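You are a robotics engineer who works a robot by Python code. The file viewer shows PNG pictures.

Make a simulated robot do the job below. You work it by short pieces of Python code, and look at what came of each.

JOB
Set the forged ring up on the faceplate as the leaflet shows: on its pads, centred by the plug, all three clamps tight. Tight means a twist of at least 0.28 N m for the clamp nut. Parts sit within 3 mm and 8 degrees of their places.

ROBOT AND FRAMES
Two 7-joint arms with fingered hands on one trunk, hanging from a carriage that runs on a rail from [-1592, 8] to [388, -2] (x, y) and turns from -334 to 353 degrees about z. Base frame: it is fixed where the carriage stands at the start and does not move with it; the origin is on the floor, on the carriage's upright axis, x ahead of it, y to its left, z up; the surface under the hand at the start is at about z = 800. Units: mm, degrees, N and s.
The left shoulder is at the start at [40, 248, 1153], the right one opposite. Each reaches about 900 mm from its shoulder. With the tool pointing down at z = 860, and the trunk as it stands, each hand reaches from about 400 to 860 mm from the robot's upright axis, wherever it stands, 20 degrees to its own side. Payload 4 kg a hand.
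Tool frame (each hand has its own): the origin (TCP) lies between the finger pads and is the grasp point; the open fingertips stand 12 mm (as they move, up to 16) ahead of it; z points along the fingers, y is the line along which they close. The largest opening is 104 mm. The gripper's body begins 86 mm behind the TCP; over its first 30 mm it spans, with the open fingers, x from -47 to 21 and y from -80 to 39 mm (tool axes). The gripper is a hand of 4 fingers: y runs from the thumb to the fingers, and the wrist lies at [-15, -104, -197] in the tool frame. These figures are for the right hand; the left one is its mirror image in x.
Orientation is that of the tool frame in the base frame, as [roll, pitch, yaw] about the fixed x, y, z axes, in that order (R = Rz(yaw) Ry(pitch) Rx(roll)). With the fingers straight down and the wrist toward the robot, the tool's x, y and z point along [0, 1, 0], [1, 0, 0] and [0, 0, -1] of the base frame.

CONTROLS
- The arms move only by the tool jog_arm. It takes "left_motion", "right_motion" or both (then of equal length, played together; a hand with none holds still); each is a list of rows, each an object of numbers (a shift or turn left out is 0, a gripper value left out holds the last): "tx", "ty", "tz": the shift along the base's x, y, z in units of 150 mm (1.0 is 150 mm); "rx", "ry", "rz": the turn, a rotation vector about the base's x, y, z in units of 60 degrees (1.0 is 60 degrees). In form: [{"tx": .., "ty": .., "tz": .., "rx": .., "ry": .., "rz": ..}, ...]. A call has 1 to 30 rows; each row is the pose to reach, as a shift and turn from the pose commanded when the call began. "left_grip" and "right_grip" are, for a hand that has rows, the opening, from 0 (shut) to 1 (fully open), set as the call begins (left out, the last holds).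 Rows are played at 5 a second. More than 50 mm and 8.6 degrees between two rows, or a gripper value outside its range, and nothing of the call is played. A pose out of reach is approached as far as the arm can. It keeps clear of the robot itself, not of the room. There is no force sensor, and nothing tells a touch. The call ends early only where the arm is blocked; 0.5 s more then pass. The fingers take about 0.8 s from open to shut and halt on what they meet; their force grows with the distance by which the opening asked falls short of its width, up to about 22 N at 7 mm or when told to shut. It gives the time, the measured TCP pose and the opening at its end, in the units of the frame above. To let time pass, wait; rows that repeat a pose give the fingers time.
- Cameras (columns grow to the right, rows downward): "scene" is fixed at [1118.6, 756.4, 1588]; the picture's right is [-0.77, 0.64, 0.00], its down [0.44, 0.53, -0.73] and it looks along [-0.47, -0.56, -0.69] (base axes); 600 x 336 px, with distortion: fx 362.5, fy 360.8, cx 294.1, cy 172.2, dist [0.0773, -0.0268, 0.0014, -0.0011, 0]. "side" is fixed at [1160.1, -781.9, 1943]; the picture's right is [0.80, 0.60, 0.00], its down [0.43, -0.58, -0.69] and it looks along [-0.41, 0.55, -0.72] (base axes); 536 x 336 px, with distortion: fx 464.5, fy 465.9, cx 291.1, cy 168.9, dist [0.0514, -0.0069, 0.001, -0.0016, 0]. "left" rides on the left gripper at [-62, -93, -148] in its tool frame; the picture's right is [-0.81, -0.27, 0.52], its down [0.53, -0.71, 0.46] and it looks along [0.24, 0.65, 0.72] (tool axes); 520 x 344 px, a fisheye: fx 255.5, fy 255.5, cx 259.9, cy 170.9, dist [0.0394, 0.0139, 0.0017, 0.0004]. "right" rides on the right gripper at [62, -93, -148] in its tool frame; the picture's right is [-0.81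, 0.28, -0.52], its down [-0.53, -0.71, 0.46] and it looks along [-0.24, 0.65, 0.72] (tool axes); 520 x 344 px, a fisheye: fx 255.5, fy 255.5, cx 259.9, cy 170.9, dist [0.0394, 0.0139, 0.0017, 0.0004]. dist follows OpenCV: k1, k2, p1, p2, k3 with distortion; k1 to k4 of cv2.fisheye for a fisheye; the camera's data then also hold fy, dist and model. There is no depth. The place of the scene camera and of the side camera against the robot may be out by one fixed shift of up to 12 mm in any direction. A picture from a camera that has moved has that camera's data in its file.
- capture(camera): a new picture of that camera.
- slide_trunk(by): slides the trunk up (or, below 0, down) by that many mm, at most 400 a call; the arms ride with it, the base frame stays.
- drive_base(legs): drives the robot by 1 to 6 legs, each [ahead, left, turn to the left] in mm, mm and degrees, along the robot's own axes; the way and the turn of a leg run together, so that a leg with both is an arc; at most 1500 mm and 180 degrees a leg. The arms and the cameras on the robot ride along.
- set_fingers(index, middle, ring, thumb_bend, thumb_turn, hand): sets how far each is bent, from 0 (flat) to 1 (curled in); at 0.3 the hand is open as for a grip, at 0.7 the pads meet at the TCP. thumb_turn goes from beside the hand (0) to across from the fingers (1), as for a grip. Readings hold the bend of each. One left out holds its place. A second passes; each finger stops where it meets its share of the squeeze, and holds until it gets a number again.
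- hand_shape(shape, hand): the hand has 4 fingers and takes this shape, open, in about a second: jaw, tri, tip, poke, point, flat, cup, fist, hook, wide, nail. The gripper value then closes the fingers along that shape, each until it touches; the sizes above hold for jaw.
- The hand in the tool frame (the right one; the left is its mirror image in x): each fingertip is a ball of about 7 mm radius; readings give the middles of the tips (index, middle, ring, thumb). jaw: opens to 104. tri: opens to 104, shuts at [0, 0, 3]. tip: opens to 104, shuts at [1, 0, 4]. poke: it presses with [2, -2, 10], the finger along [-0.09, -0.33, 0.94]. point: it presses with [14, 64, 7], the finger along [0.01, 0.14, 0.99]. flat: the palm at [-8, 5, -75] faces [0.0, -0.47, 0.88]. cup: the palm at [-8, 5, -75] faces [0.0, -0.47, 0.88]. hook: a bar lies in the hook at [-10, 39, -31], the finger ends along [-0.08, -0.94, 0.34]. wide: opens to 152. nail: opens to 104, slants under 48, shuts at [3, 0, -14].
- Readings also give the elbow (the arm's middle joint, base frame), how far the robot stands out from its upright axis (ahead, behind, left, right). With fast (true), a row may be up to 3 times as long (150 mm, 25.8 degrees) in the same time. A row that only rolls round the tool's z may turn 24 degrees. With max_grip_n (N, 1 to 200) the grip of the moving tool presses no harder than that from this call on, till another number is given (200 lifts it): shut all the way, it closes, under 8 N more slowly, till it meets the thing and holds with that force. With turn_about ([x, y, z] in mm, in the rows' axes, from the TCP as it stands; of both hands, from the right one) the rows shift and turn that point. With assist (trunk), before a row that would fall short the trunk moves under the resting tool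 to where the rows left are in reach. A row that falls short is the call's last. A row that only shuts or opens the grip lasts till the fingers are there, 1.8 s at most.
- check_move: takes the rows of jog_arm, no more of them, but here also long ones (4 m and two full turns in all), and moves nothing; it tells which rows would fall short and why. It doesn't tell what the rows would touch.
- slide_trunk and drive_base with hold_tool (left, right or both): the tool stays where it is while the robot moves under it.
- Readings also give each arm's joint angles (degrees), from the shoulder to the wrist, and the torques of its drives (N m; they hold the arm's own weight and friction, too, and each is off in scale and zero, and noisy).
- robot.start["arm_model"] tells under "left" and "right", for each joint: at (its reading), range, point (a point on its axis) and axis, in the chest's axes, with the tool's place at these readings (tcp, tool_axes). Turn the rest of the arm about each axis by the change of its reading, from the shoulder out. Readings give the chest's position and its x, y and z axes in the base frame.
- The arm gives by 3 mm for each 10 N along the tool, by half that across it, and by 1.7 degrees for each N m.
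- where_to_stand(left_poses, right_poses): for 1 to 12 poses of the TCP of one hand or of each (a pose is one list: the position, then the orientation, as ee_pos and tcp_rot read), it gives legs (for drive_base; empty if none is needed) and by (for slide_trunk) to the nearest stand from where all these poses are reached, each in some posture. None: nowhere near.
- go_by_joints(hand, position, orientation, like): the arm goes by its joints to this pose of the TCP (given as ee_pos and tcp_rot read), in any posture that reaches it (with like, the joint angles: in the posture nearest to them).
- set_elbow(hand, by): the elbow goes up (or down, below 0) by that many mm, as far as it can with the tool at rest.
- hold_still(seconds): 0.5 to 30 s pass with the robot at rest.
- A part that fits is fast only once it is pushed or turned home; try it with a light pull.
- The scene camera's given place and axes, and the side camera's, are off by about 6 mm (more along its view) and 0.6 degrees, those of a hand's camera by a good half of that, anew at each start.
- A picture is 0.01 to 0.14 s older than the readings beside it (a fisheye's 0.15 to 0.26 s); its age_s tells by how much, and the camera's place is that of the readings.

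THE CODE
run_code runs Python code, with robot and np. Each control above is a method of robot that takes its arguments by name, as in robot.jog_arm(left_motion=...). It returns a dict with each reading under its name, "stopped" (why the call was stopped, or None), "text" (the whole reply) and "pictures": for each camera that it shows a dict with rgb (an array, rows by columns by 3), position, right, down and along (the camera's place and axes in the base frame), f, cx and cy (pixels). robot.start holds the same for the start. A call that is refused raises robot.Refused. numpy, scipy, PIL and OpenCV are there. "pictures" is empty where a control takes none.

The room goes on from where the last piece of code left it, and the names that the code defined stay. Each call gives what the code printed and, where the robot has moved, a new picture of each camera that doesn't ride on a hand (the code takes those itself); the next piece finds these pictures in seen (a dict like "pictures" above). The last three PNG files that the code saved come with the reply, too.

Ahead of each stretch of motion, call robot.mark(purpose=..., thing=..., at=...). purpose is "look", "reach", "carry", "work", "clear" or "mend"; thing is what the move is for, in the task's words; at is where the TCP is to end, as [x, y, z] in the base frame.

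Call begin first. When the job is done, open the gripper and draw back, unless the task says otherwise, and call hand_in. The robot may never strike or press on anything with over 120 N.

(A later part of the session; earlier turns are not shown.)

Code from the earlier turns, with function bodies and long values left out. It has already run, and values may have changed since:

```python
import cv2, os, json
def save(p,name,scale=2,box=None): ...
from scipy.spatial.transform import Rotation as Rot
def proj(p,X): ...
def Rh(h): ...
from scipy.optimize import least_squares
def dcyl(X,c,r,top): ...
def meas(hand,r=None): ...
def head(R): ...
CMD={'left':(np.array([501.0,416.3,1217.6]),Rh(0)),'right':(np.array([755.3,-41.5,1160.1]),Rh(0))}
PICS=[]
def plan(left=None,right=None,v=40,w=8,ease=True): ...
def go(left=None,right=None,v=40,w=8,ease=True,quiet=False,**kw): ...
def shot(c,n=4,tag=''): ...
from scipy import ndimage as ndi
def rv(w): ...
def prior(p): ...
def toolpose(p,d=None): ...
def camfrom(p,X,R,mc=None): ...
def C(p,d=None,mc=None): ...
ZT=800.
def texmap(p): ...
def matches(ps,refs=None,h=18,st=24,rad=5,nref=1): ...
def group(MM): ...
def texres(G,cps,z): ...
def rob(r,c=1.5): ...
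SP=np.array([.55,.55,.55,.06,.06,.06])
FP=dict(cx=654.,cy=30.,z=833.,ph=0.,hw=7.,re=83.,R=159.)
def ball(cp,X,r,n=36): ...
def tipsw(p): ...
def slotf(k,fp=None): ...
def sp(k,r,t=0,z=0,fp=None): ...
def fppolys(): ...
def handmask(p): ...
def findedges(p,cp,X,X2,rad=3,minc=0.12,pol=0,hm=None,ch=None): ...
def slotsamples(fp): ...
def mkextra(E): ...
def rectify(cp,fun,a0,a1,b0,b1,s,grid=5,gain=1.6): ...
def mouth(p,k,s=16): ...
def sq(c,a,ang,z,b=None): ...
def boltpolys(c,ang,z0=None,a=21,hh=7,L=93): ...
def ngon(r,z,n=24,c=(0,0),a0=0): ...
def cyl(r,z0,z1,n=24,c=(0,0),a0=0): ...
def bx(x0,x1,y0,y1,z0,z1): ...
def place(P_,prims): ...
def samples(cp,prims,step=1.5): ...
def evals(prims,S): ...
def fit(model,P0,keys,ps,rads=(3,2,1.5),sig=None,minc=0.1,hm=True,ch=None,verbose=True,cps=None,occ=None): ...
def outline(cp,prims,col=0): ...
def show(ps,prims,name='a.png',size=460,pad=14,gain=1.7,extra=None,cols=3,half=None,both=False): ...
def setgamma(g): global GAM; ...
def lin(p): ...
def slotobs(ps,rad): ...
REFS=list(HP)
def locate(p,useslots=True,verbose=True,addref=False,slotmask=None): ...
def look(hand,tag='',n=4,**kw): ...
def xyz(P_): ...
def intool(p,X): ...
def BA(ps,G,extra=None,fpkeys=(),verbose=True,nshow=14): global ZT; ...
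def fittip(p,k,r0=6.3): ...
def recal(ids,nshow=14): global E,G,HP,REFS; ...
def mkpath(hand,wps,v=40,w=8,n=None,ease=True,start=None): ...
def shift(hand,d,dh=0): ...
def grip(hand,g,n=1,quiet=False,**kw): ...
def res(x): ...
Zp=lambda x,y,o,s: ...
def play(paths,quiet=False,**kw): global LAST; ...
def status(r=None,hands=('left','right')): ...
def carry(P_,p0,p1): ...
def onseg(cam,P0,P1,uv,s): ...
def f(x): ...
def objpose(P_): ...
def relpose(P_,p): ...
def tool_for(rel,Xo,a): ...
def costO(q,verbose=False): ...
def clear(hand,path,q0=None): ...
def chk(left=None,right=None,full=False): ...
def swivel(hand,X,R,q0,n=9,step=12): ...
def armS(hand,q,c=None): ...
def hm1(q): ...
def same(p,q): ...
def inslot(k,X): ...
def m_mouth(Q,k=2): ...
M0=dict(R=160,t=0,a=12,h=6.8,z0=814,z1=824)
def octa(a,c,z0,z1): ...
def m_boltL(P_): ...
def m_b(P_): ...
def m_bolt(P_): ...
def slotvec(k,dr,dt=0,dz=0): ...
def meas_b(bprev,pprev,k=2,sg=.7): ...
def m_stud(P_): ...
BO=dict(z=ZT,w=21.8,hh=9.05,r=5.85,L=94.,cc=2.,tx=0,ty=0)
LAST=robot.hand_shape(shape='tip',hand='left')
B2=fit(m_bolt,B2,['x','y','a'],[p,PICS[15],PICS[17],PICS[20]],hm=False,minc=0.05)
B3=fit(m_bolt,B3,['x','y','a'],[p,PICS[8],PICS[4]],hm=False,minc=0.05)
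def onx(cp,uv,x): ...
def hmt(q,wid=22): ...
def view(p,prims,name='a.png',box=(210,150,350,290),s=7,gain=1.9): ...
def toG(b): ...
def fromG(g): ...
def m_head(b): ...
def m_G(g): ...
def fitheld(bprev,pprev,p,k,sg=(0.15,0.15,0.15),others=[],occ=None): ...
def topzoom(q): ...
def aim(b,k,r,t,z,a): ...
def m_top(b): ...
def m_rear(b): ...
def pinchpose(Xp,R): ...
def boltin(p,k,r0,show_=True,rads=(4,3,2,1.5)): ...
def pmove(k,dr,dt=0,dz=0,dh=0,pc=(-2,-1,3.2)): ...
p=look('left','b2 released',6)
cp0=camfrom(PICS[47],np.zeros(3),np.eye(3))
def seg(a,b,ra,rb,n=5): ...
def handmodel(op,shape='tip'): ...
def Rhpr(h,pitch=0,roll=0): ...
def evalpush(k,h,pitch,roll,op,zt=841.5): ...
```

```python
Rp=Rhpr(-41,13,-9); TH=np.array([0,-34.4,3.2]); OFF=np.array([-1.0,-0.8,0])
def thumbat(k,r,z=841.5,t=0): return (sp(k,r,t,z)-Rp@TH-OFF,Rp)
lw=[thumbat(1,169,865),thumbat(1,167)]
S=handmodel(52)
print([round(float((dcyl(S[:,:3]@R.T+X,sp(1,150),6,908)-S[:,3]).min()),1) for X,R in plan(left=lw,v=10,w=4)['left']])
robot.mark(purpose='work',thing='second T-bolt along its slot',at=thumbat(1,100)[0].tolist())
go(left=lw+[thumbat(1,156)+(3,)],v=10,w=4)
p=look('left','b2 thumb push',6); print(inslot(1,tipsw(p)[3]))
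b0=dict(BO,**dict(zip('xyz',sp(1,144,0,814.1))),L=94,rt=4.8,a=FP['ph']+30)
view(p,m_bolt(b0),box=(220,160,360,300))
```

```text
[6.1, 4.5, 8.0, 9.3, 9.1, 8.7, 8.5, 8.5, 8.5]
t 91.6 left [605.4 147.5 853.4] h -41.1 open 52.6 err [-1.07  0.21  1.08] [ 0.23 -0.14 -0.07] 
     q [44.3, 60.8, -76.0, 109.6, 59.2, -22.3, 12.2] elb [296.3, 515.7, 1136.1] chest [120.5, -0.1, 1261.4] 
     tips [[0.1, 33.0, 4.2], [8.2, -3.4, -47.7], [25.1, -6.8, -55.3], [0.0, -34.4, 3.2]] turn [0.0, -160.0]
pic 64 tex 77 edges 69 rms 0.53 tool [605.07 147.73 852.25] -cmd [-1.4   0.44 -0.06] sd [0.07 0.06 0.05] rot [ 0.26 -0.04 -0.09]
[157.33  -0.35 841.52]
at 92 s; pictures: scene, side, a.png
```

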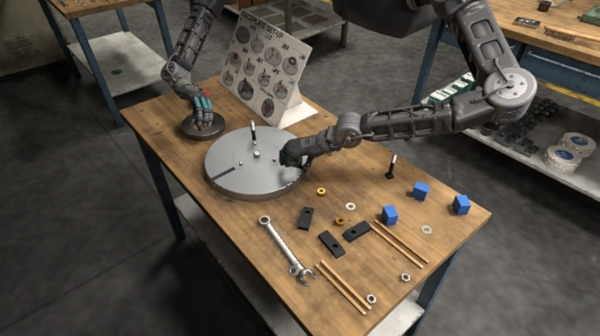

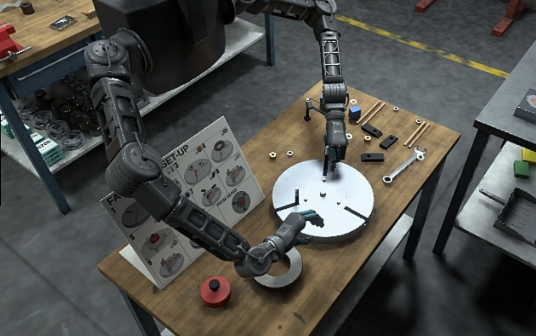

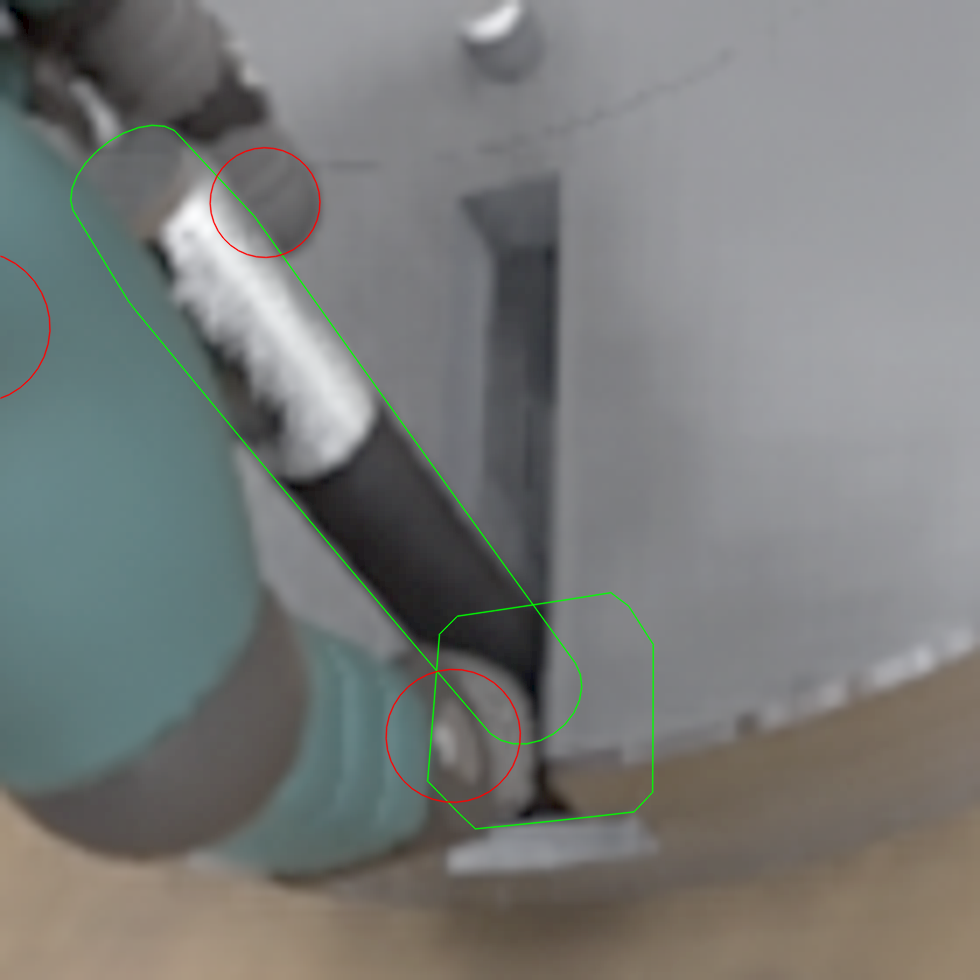

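```python
go(left=[thumbat(1,138)],v=6,quiet=True,ease=False)
e=meas('left')[0]-CMD['left'][0]; print(e,LAST['left_fingertips'][3])
if np.linalg.norm(e-OFF)<3.5:
    go(left=[thumbat(1,108)],v=8)
p=look('left','b2 thumb push',6); tr=inslot(1,tipsw(p)[3]); print(tr)
b0=dict(BO,**dict(zip('xyz',sp(1,tr[0]-13.3,0,814.1))),L=94,rt=4.8,a=FP['ph']+30)
view(p,m_bolt(b0),box=(220,160,360,300))
```

```text
[-1.8  -0.26 -0.42] [0.0, -34.4, 3.2]
t 94.2 left [630.1 105.8 852.6] h -41.1 open 52.3 err [-0.17  0.19  0.28] [ 0.23 -0.14 -0.07] 
     q [45.0, 52.6, -74.3, 105.2, 54.7, -26.5, 16.0] elb [323.4, 486.9, 1111.3] chest [120.6, -0.1, 1261.4] 
     tips [[0.1, 33.0, 4.2], [8.2, -3.4, -47.7], [25.1, -6.8, -55.3], [0.0, -34.4, 3.2]] turn [0.0, -160.0]
pic 65 tex 40 edges 44 rms 0.58 tool [629.82 106.62 852.3 ] -cmd [-0.44  1.01 -0.02] sd [0.07 0.09 0.08] rot [ 0.24 -0.11 -0.04]
[109.34  -1.45 841.52]
at 94 s; pictures: scene, side, a.png
```

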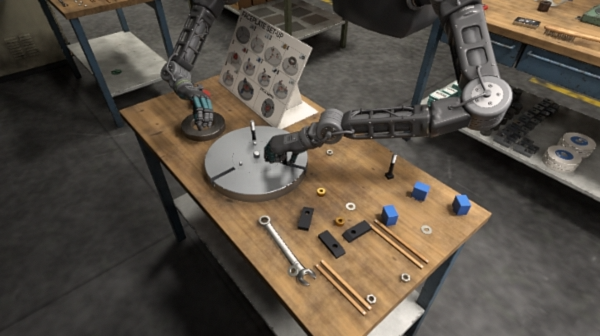

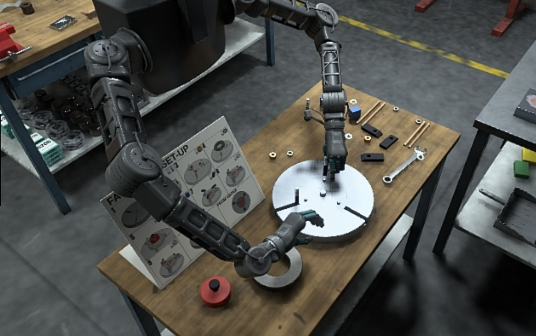

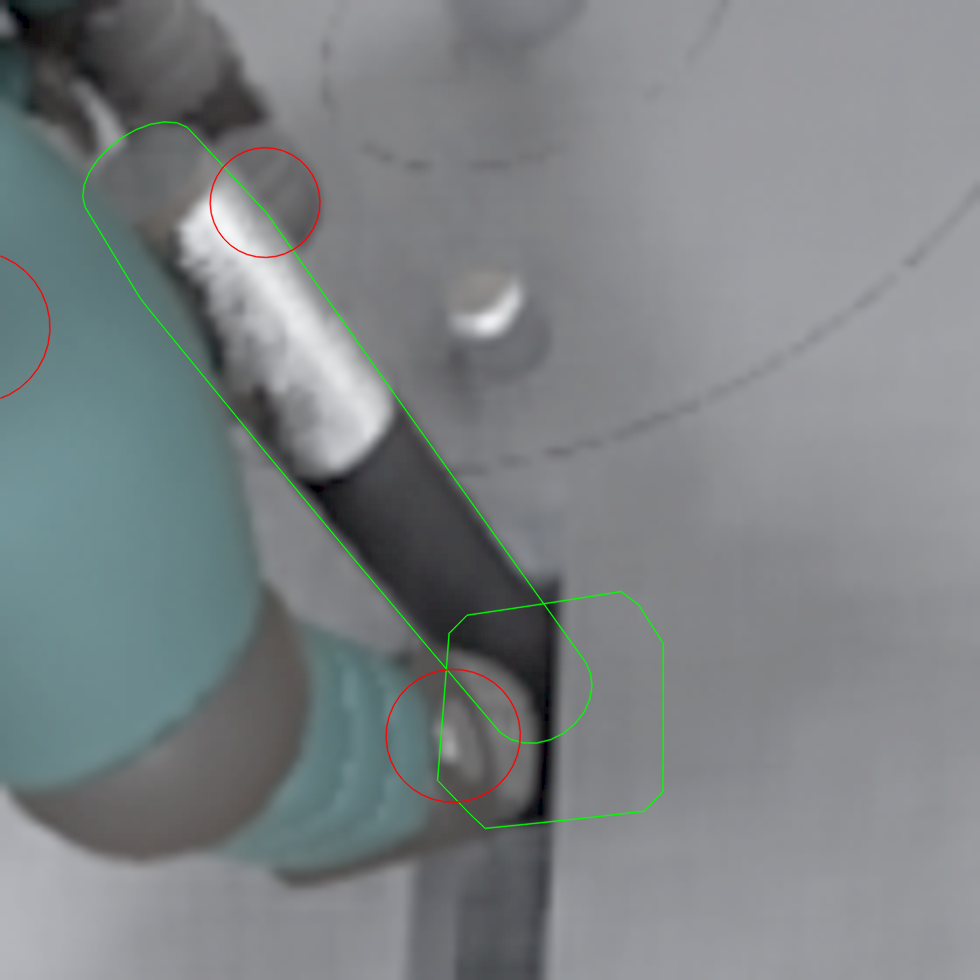

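```python
go(left=[thumbat(1,99,t=0.8)],v=4,ease='soft',quiet=True)
a3=B3['a']-90
Xg=np.array([B3['x'],B3['y'],879.])-Rh(a3)@[-0.8,-0.5,0]
lw=[thumbat(1,104,846)+(6,),thumbat(1,112,925)+(25,),((520,230,945),-75),((Xg[0],Xg[1],925),a3)]
print(chk(left=[w[:2] for w in lw]+[(Xg,a3)]))
robot.mark(purpose='clear',thing='second T-bolt',at=lw[1][0].tolist())
go(left=lw[:2],quiet=True)
p=look('left','b2 home',4)
def m_free(b): return place(b,[(np.r_[cyl(b['r'],24,84),ngon(4.8,94)],'hull'),(cyl(10,10,27),'occ')])
bb=fit(m_free,dict(BO,**dict(zip('xyz',sp(1,88,0,814))),a=30),['x','y'],[p],hm=False,minc=0.04); print(inslot(1,xyz(bb)))
show([p],m_bolt(bb),'a.png',cols=2,size=600,both=True)
robot.mark(purpose='reach',thing='third T-bolt',at=Xg.tolist())
go(left=lw[2:],left_grip=0.26,ease='soft',quiet=True)
go(left=[(Xg,a3)],v=14)
p=look('left','at b3')
b=fit(m_bolt,B3,['x','y','a'],[p],hm=hmt,minc=0.05); print(intool(p,xyz(b)),p['tips'])
view(p,m_bolt(b),'b.png')
```

```text
every row is in reach
pic 66 tex 83 edges 57 rms 0.56 tool [627.47 109.99 935.19] -cmd [-0.81  0.91 -0.63] sd [0.09 0.07 0.06] rot [ 0.3  -0.07 -0.02]
x=613.90(0.19) y=108.05(0.16) n [33] rms 0.96
[ 87.63   0.43 814.  ]
t 101.3 left [380.8 336.4 879.4] h -110.8 open 30.1 err [-0.16  0.02  0.4 ] [-0.19  0.07  0.06] 
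     q [42.2, 94.2, -77.3, 123.3, 115.6, -58.2, -99.9] elb [170.7, 574.0, 1260.7] chest [120.6, -1.0, 1263.3] 
     tips [[0.5, 20.9, 2.9], [8.6, -4.3, -47.7], [25.2, -6.9, -54.5], [-0.4, -20.8, 2.6]] turn [130.0, -60.0]
pic 67 tex 144 edges 0 rms 0.60 tool [379.65 336.33 879.66] -cmd [-1.31 -0.05  0.66] sd [0.04 0.05 0.07] rot [-0.22  0.11  0.05]
x=380.56(0.07) y=336.96(0.12) a=-21.39(1.35) n [73] rms 0.58
[ 0.66 -1.24 79.68] [[  0.5  20.9   2.9]
 [  8.6  -4.3 -47.7]
 [ 25.2  -6.9 -54.5]
 [ -0.4 -20.8   2.6]]
at 101 s; pictures: scene, side, a.png, b.png
```

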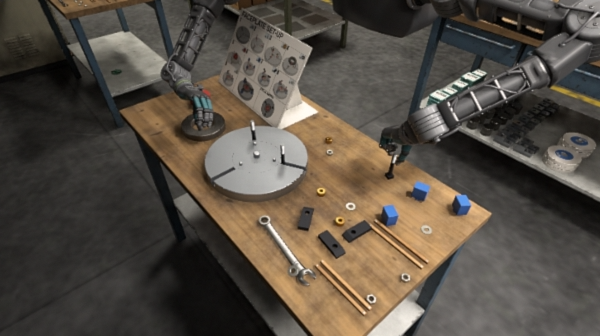

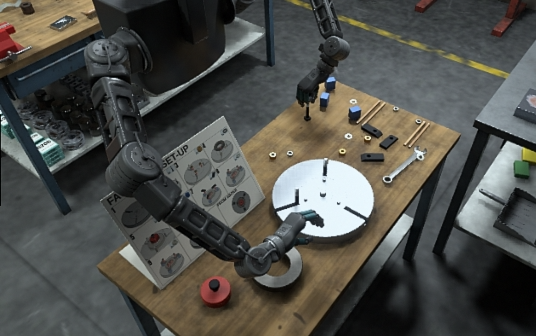

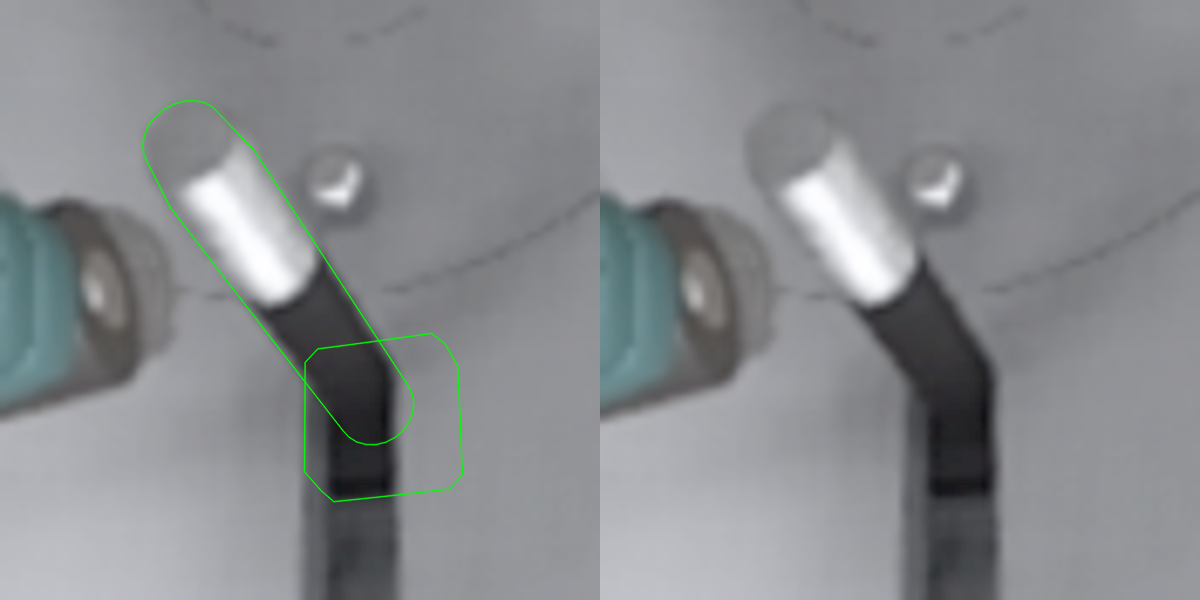

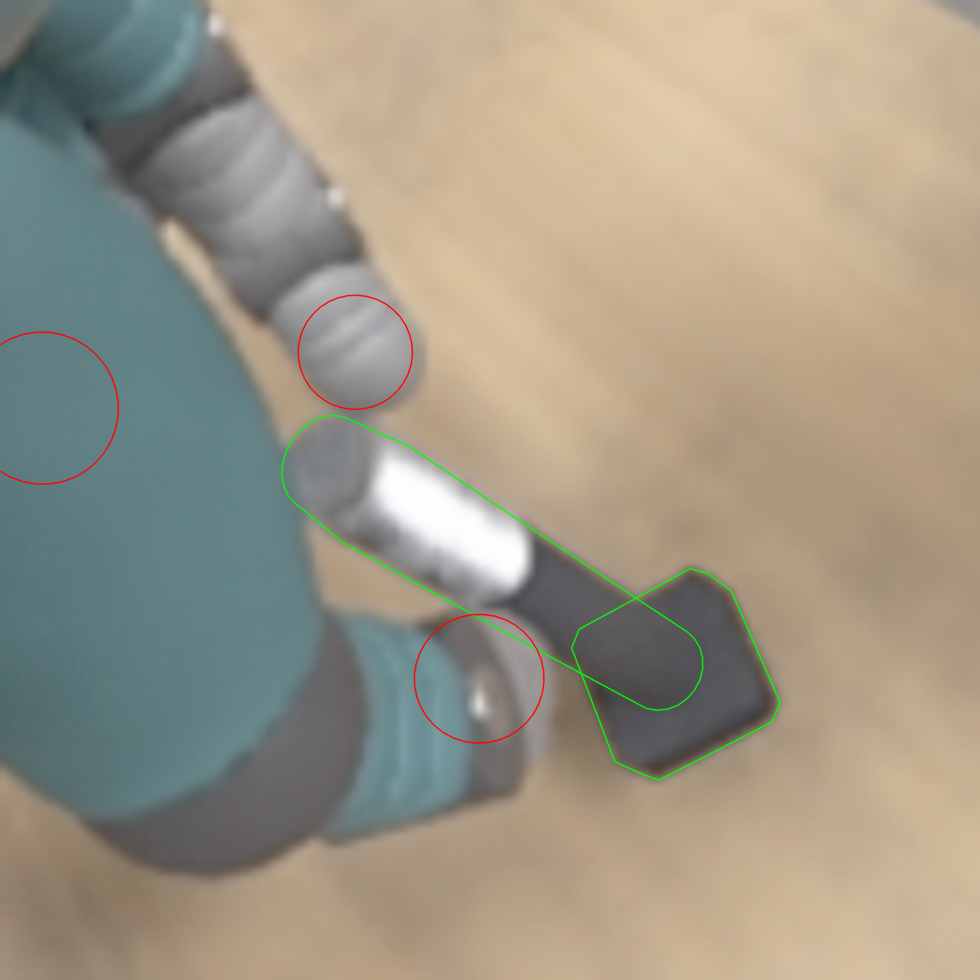

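```python
pg0=p; bg0=b
go(left=[shift('left',CMD['left'][1]@np.array([1.4,-0.7,0]))],ease=False,left_grip=0.19,quiet=True)
grip('left',0.0,3,max_grip_n=6,quiet=True)
grip('left',0.0,1,max_grip_n=8)
pg1=look('left','b3 pinched'); bg1=fit(m_bolt,bg0,['x','y','a','tx','ty'],[pg1],hm=hmt,minc=0.05,sig=dict(tx=2,ty=2)); print(intool(pg1,xyz(bg1)))
view(pg1,m_bolt(bg1),'a.png')
X,R=CMD['left']; A0=FP['ph']+90
REL=relpose(bg1,CMD['left'])
lw=[(X+[0,0,14],R,7),tool_for(REL,(480,315,842),bg1['a']+25),tool_for(REL,(740,225,842),bg1['a']+80),tool_for(REL,(845,75,835),A0-5),tool_for(REL,sp(0,188,0,818),A0)]
print(head(lw[-1][1]),chk(left=[w[:2] for w in lw]))
```

```text
t 104.3 left [381.7 337.5 879.6] h -110.7 open 7.3 err [-0.82  0.97  0.6 ] [-0.28  0.11  0.16] 
     q [42.3, 94.0, -77.2, 122.9, 115.7, -58.4, -100.0] elb [172.0, 572.3, 1260.5] chest [120.6, -1.1, 1263.2] 
     tips [[-1.6, 9.3, 4.7], [8.3, -2.2, -58.3], [24.9, -5.3, -64.1], [-0.2, -10.8, 2.5]] turn [130.0, -60.0]
pic 68 tex 148 edges 0 rms 0.61 tool [381.58 336.9  879.03] -cmd [-0.94  0.36  0.03] sd [0.04 0.04 0.07] rot [-0.25  0.09  0.04]
x=379.89(0.11) y=337.84(0.15) a=-21.74(1.39) tx=1.57(0.22) ty=-0.02(0.15) n [75] rms 0.61
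[-1.91 -0.65 79.06]
0.5903636879792477 every row is in reach
at 104 s; pictures: scene, side, a.png
```

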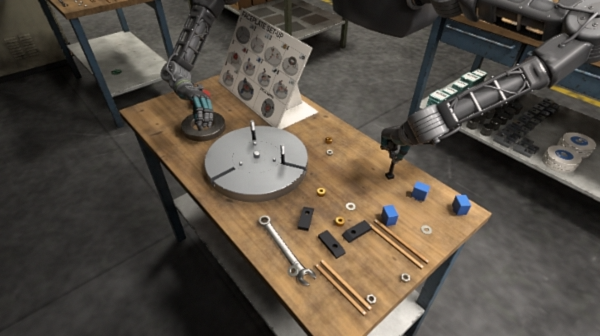

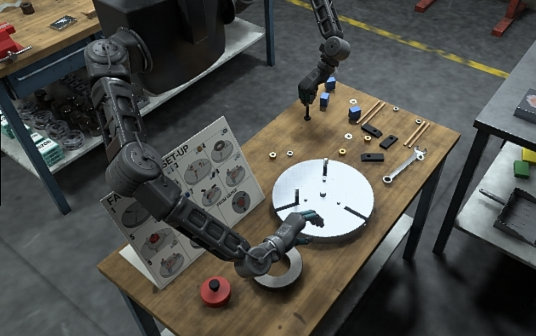

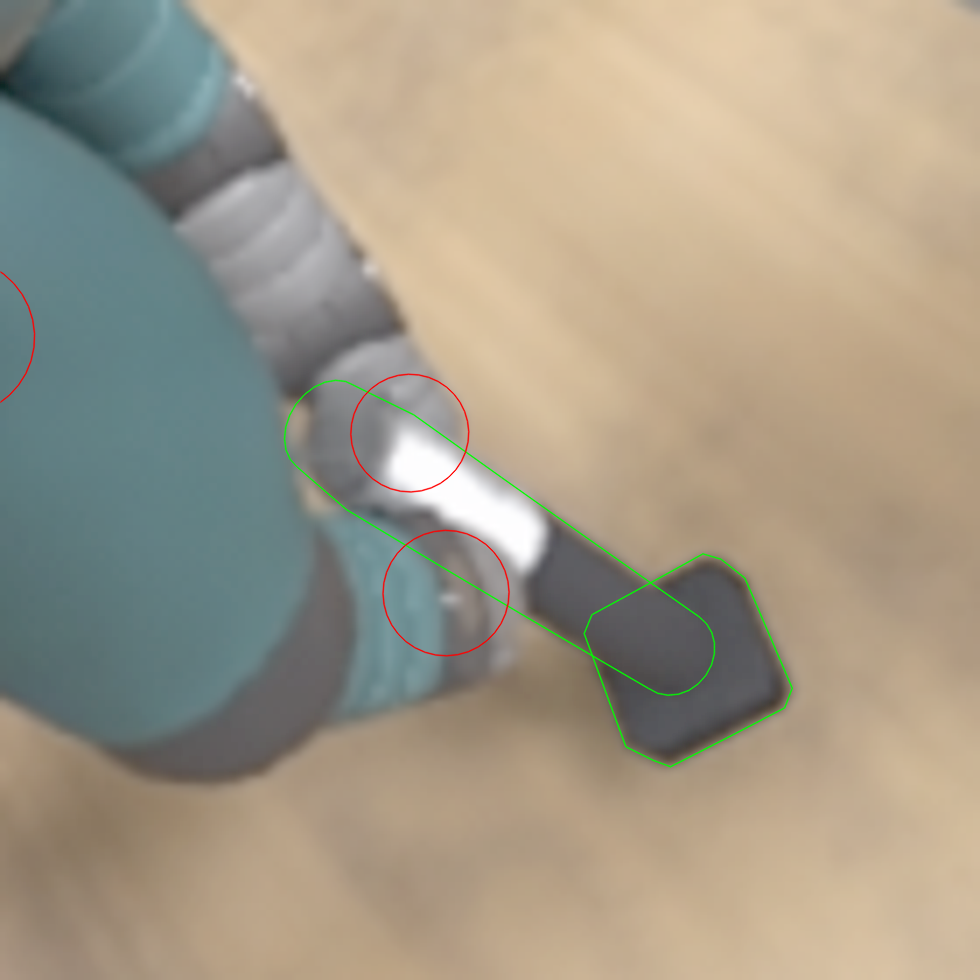

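```python
def m_ht(b): return m_head(b)+place(b,[(ngon(4.8,94,16)[[10,11,12,13,14,15,0,1,2,3,4,5,6,7,8,9]],'loop')])
print(fit(m_head,bg0,['x','y','a'],[pg0],hm=lambda q:hmt(q,20),minc=0.05)['x'])
bg1=fit(m_head,bg0,['x','y','a'],[pg1],hm=lambda q:hmt(q,20),minc=0.05); print(intool(pg1,xyz(bg1)))
view(pg1,m_bolt(bg1),'a.png')
REL=relpose(bg1,CMD['left'])
lw=[(X+[0,0,14],R,7),tool_for(REL,(480,315,842),bg1['a']+25),tool_for(REL,(740,225,842),bg1['a']+80),tool_for(REL,(845,75,835),A0-5),tool_for(REL,sp(0,188,0,818),A0)]
robot.mark(purpose='carry',thing='third T-bolt',at=lw[-1][0].tolist())
go(left=lw,v=28,w=6)
p=look('left','b3 before mouth',6)
b=fitheld(bg1,pg1,p,0)
view(p,m_bolt(b)+m_mouth(dict(M0,a=11.75),0),'b.png'); save(p,'c.png',2)
```

```text
x=380.54(0.10) y=336.95(0.14) a=-21.44(1.35) n [41] rms 0.25
380.54376352053634
x=379.85(0.10) y=337.73(0.14) a=-21.81(1.35) n [43] rms 0.36
[-1.91 -0.53 79.06]
t 110.0 left [845.5  34.3 895.6] h 0.3 open 8.0 err [-0.35  0.14 -1.43] [-0.2   0.1  -0.37] 
     q [68.2, 7.7, -78.3, 50.8, 39.1, -57.4, 52.9] elb [465.5, 259.8, 1148.0] chest [120.3, -1.0, 1264.8] 
     tips [[-1.6, 9.3, 4.7], [8.3, -2.2, -58.3], [24.6, -4.4, -65.3], [-0.3, -9.2, 2.5]] turn [60.0, -40.0]
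pic 69 tex 34 edges 25 rms 0.45 tool [845.76  34.64 896.62] -cmd [-0.09  0.49 -0.41] sd [0.12 0.07 0.14] rot [-0.16  0.05 -0.18]
x=845.61(0.22) y=32.68(0.22) z=893.53(0.22) a=89.96(1.44) tx=0.00(0.21) ty=1.89(0.22) n [43] rms 0.49
rigid [187.46   1.26 817.57] fit [185.37   1.44 817.57] a 90.0 tilt 0.0 1.89
at 110 s; pictures: scene, side, a.png, b.png, c.png
```

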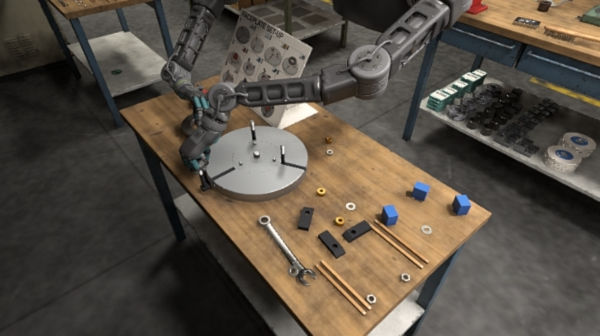

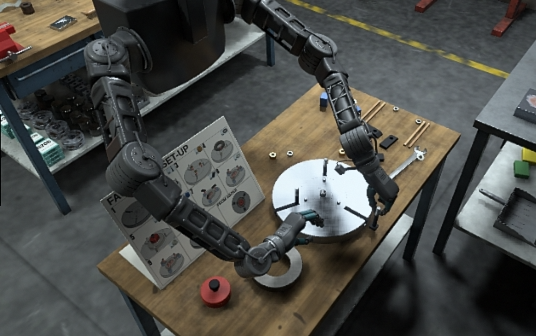

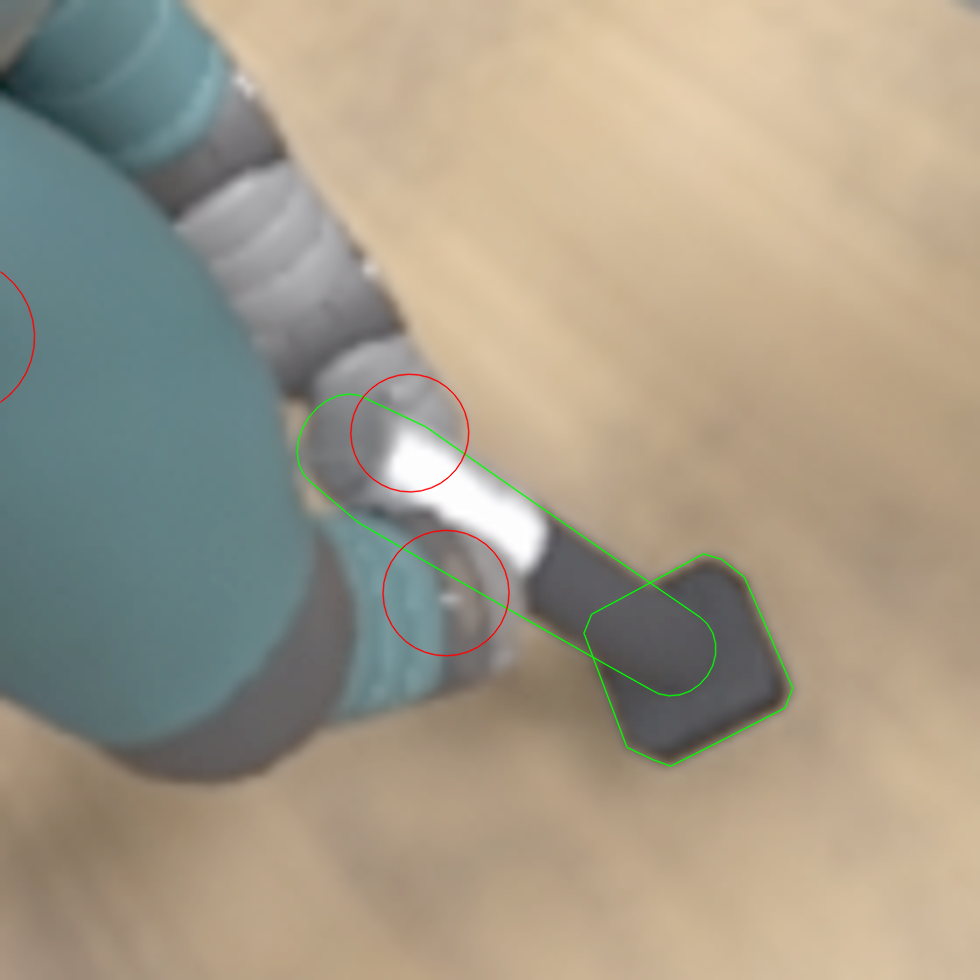

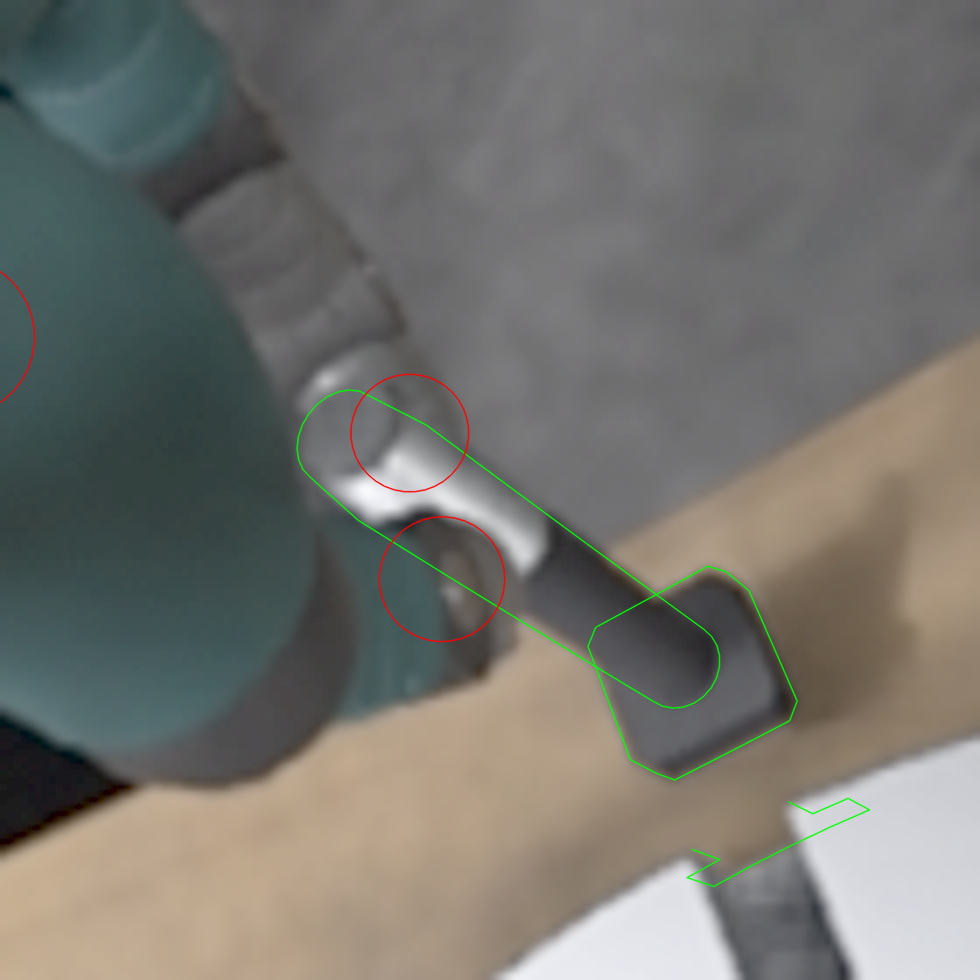

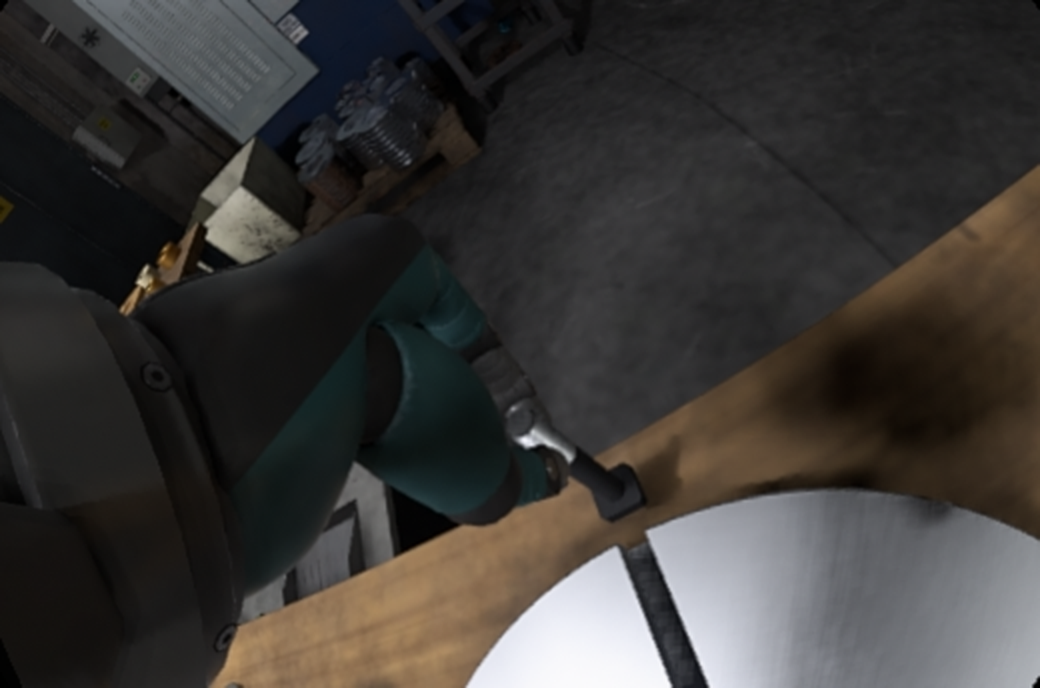

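```python
pr=look('right','observer',10)
show([pr],m_bolt(b)+m_mouth(dict(M0,a=11.75),0),'a.png',cols=2,size=700,gain=2.,pad=10,both=True)
sc=shot('scene',8); sd_=shot('side',8)
show([sc,sd_],m_bolt(b)+m_mouth(dict(M0,a=11.75),0),'b.png',cols=2,size=600,gain=1.5,pad=6,both=True)
```

```text
pic 70 tex 16 edges 78 rms 0.65 tool [ 734.15 -138.13  895.92] -cmd [-0.85 -0.13 -0.08] sd [0.22 0.31 0.15] rot [-0.   -0.13  0.25]
at 110 s; pictures: a.png, b.png
```

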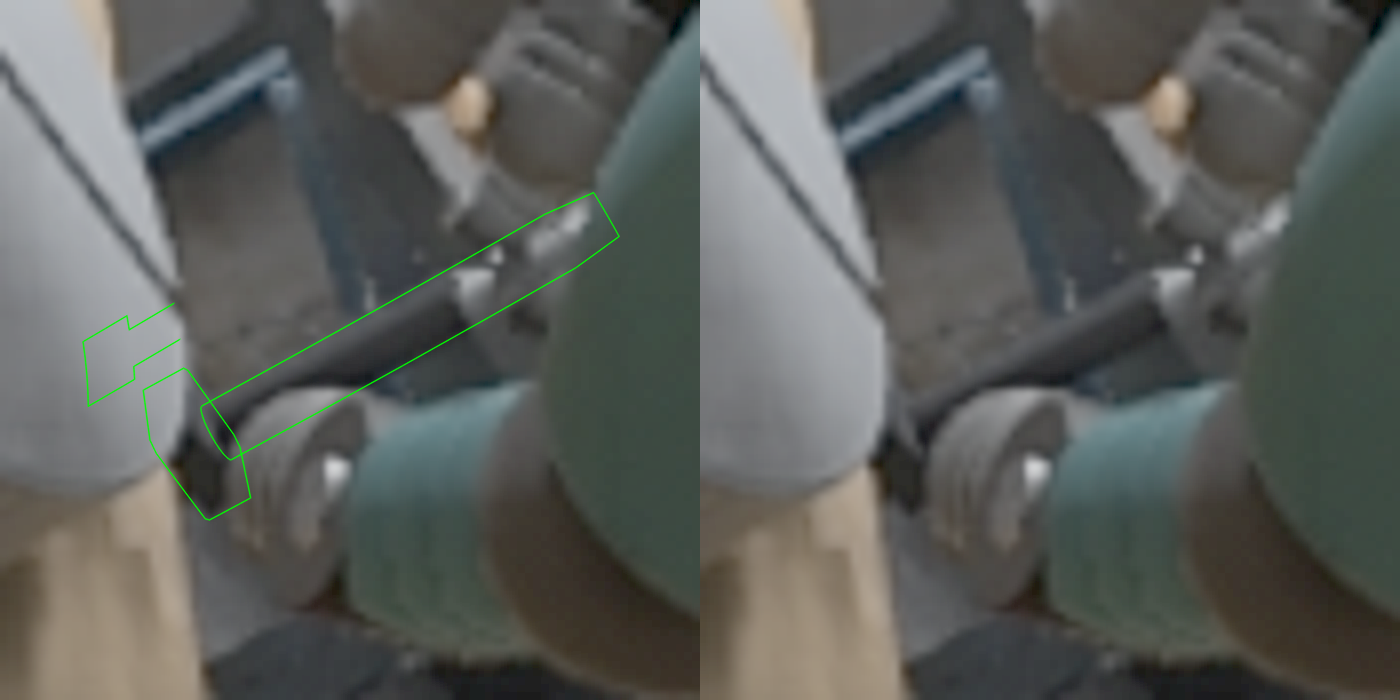

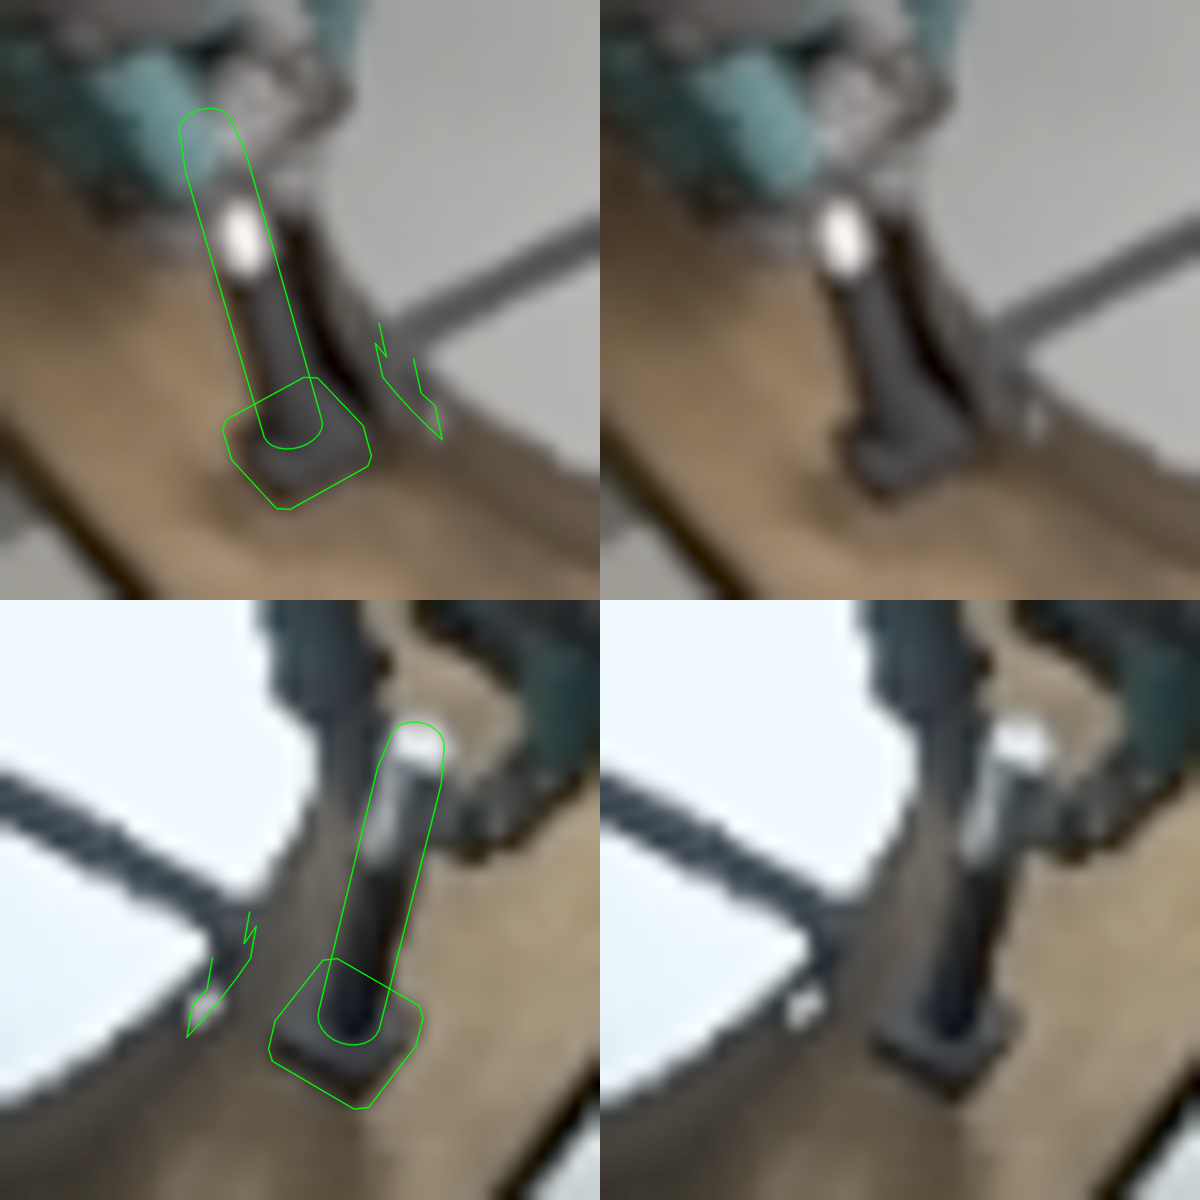

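```python
def bound(p,b,z0=52,z1=72,pr_=False):
    cp=C(p); Xo,Ro=objpose(b); d=Ro.T@(cp['position']-Xo); a0=np.arctan2(d[1],d[0]); zs=np.arange(z0,z1,0.1); pro=[]
    for da in (-.45,-.15,.15,.45):
        W=np.c_[np.full(zs.size,5.9*np.cos(a0+da)),np.full(zs.size,5.9*np.sin(a0+da)),zs]@Ro.T+Xo
        uv=proj(cp,W).astype(np.float32); pro.append(cv2.remap(cp['rgb'].astype(np.float32).mean(2),uv[None,:,0].copy(),uv[None,:,1].copy(),cv2.INTER_CUBIC)[0])
    pro=np.mean(pro,0); g=ndi.gaussian_filter1d(pro,5,order=1); k=g.argmax()
    if pr_: print(pro[::10].round())
    return round(zs[k],2)
BS={2:dict(BO,**dict(zip('xyz',sp(2,88.3,0.2,813.9))),a=0),1:dict(BO,**dict(zip('xyz',sp(1,87.7,0.3,813.9))),a=30)}
print('right: 240',bound(pr,BS[2]),'120',bound(pr,BS[1]),'held',bound(pr,b,pr_=True))
print('left: on table',bound(pg0,bg0),'gripped',bound(pg1,bg1),'now',bound(p,b),'b2 table',bound(PICS[47],B2),'b2 home',bound(PICS[66],BS[1]))
# rim radius as seen from inside
def m_rim(Q): return [(np.array([sp(0,0,0,FP['z'])+Q['R']*np.array([np.cos(a),np.sin(a),0]) for a in np.radians(np.arange(Q['a0'],Q['a1'],2.))]),'line')]
for i,a0,a1 in ((1,5,60),(1,-70,-5),(10,-100,-5),(15,-100,-5),(p['id'],-70,-5),(p['id'],5,25)):
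    fit(m_rim,dict(R=159,a0=a0,a1=a1),['R'],[PICS[i]],hm=False,minc=0.04,rads=(2,1.2))
```

```text
[15. 15. 15. 15. 15. 15. 15. 14. 14. 18. 30. 44. 64. 78. 78. 75. 70. 58. 37. 27.]
right: 240 62.4 120 61.9 held 63.8
left: on table 61.8 gripped 62.0 now 62.2 b2 table 61.9 b2 home 62.0
R=158.45(0.16) n [54] rms 0.48
R=158.20(0.16) n [64] rms 0.64
R=158.19(0.40) n [45] rms 0.53
R=159.75(1.01) n [11] rms 0.12
R=158.46(0.06) n [51] rms 0.61
R=158.51(0.10) n [25] rms 0.18
at 110 s; pictures: none, as the robot has not moved
```

```python
for bb in (BS[2],BS[1],b): bound(pr,bb,56,68,True)
def m_rimz(Q): return [(np.array([sp(0,0,0,Q['z'])+158.5*np.array([np.cos(a),np.sin(a),0]) for a in np.radians(np.arange(Q['a0'],Q['a1'],3.))]),'line')]
for a0,a1 in ((5,45),(45,90),(90,115),(125,170),(-110,-60),(-60,-20)):
    fit(m_rimz,dict(z=835.9,a0=a0,a1=a1),['z'],[pr],hm=False,minc=0.04,rads=(2,1.2))
def rimsamples(cp):
    a=np.radians(np.arange(0,360,2.)); a=a[np.abs(((np.degrees(a)-FP['ph']+60)%120)-60)>4.5]
    n=np.c_[np.cos(a),np.sin(a),0*a]; X=sp(0,0,0,FP['z'])+158.45*n; d=cp['position']-X
    keep=(np.sum(d*n,1)<0)&(-np.sum(d*n,1)>d[:,2]*0.0)
    return X[keep],np.cross([0,0,1],n[keep])
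def locate(p,useslots=True,verbose=True,addref=False,slotmask=None,userim=True):
    prior(p); texmap(p); M_=matches([p],REFS,rad=4,nref=2); Gp=group(M_); cps={r['id']:C(r) for r in REFS}
    X,T=slotsamples(FP); hm=handmask(p); ns=len(X)
    Xr,Tr=rimsamples(C(p))
    for it in range(2):
        ok,uv,n=findedges(p,C(p),X,X+T,2.0 if it==0 else 1.2,0.04,pol=-1,hm=hm)
        if not useslots: ok[:]=False
        if slotmask is not None: ok&=slotmask(X)
        XX=X
        if userim and len(Xr):
            o2,u2,n2=findedges(p,C(p),Xr,Xr+Tr,2.0 if it==0 else 1.2,0.06,hm=hm,ch=[0,0,1.])
            ok=np.r_[ok,o2]; uv=np.r_[uv,u2]; n=np.r_[n,n2]; XX=np.r_[X,Xr]
        def f(d):
            cp=C(p,d); cps[p['id']]=cp
            return np.r_[rob(texres(Gp,cps,ZT))*0.7,rob(np.sum((proj(cp,XX[ok])-uv[ok])*n[ok],1)/0.4) if ok.any() else [],d/p.get('sp',SP)]
        s=least_squares(f,p['d']); p['d']=s.x
    sd=np.sqrt(np.diag(np.linalg.inv(s.jac.T@s.jac)))
    Xt,Rt=toolpose(p)
    if verbose: print('pic',p['id'],'tex',len(M_),'edges',int(ok.sum()),'rms %.2f'%np.sqrt(np.mean(s.fun**2)),'tool',Xt,'-cmd',Xt-p['cmd'][0],'sd',sd[:3],'rot',np.degrees(Rot.from_matrix(Rt@p['cmd'][1].T).as_rotvec()))
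    if addref: texmap(p); REFS.append(p)
    else: del p['tex']
    return Xt,Rt
locate(p)
b=fitheld(bg1,pg1,p,0)
```

```text
[10. 10. 10. 10. 10.  9. 20. 53. 59. 58. 55. 57.]
[  8.   8.   7.   4.   4.  23.  60.  96. 115. 105.  84.  70.]
[15. 15. 15. 14. 14. 18. 30. 44. 64. 78. 78. 75.]
z=835.90(0.21) n [25] rms 0.62
z=836.14(0.25) n [25] rms 0.84
z=836.01(0.29) n [16] rms 0.62
z=835.95(0.17) n [28] rms 0.24
z=835.91(0.06) n [59] rms 0.36
z=836.02(0.24) n [15] rms 0.69
pic 69 tex 34 edges 68 rms 0.44 tool [845.7   34.65 896.65] -cmd [-0.15  0.49 -0.38] sd [0.09 0.07 0.13] rot [-0.17  0.03 -0.18]
x=845.55(0.22) y=32.68(0.22) z=893.55(0.22) a=89.95(1.44) tx=-0.00(0.21) ty=1.88(0.22) n [43] rms 0.49
rigid [187.42   1.26 817.6 ] fit [185.33   1.43 817.6 ] a 90.0 tilt -0.0 1.88
at 110 s; pictures: none, as the robot has not moved
```

```python
go(left=[aim(b,0,174.5,0.0,814.4,A0)],v=6,w=3)
pprev,bprev=p,b; p=look('left','b3 at mouth',6)
def occ_plate(): return [cyl(158.6,835.8,835.9,72,c=(FP['cx'],FP['cy']))]
b=fitheld(bprev,pprev,p,0,occ=occ_plate())
pr=shot('right',10); pr['prior']=PICS[70]['prior']; pr['d']=PICS[70]['d']; print(bound(pr,b,56,68,True),bound(p,b))
show([p,pr],m_bolt(b),'a.png',cols=2,size=600,gain=2.,pad=8,both=True)
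```

```text
t 111.4 left [833.1  33.4 893.8] h 0.4 open 8.0 err [ 0.69  0.63 -0.08] [-0.18  0.08 -0.04] 
     q [66.7, 10.9, -79.1, 57.9, 35.2, -58.4, 57.8] elb [459.4, 278.7, 1140.6] chest [120.4, -1.0, 1264.8] 
     tips [[-1.6, 9.3, 4.7], [8.3, -2.2, -58.3], [24.6, -4.4, -65.3], [-0.3, -9.2, 2.5]] turn [70.0, -50.0]
pic 73 tex 38 edges 76 rms 0.49 tool [832.49  33.   892.95] -cmd [ 0.08  0.23 -0.94] sd [0.1  0.06 0.13] rot [-0.31  0.06 -0.01]
x=832.46(0.22) y=30.99(0.22) z=889.84(0.22) a=90.83(1.99) tx=0.80(0.22) ty=0.54(0.32) n [22] rms 0.41
rigid [174.69  -0.47 813.86] fit [174.02   0.75 813.85] a 90.8 tilt 0.8 0.54
[12. 12. 12. 11. 10. 12. 21. 40. 58. 66. 71. 72.]
62.9 62.0
at 111 s; pictures: scene, side, a.png
```

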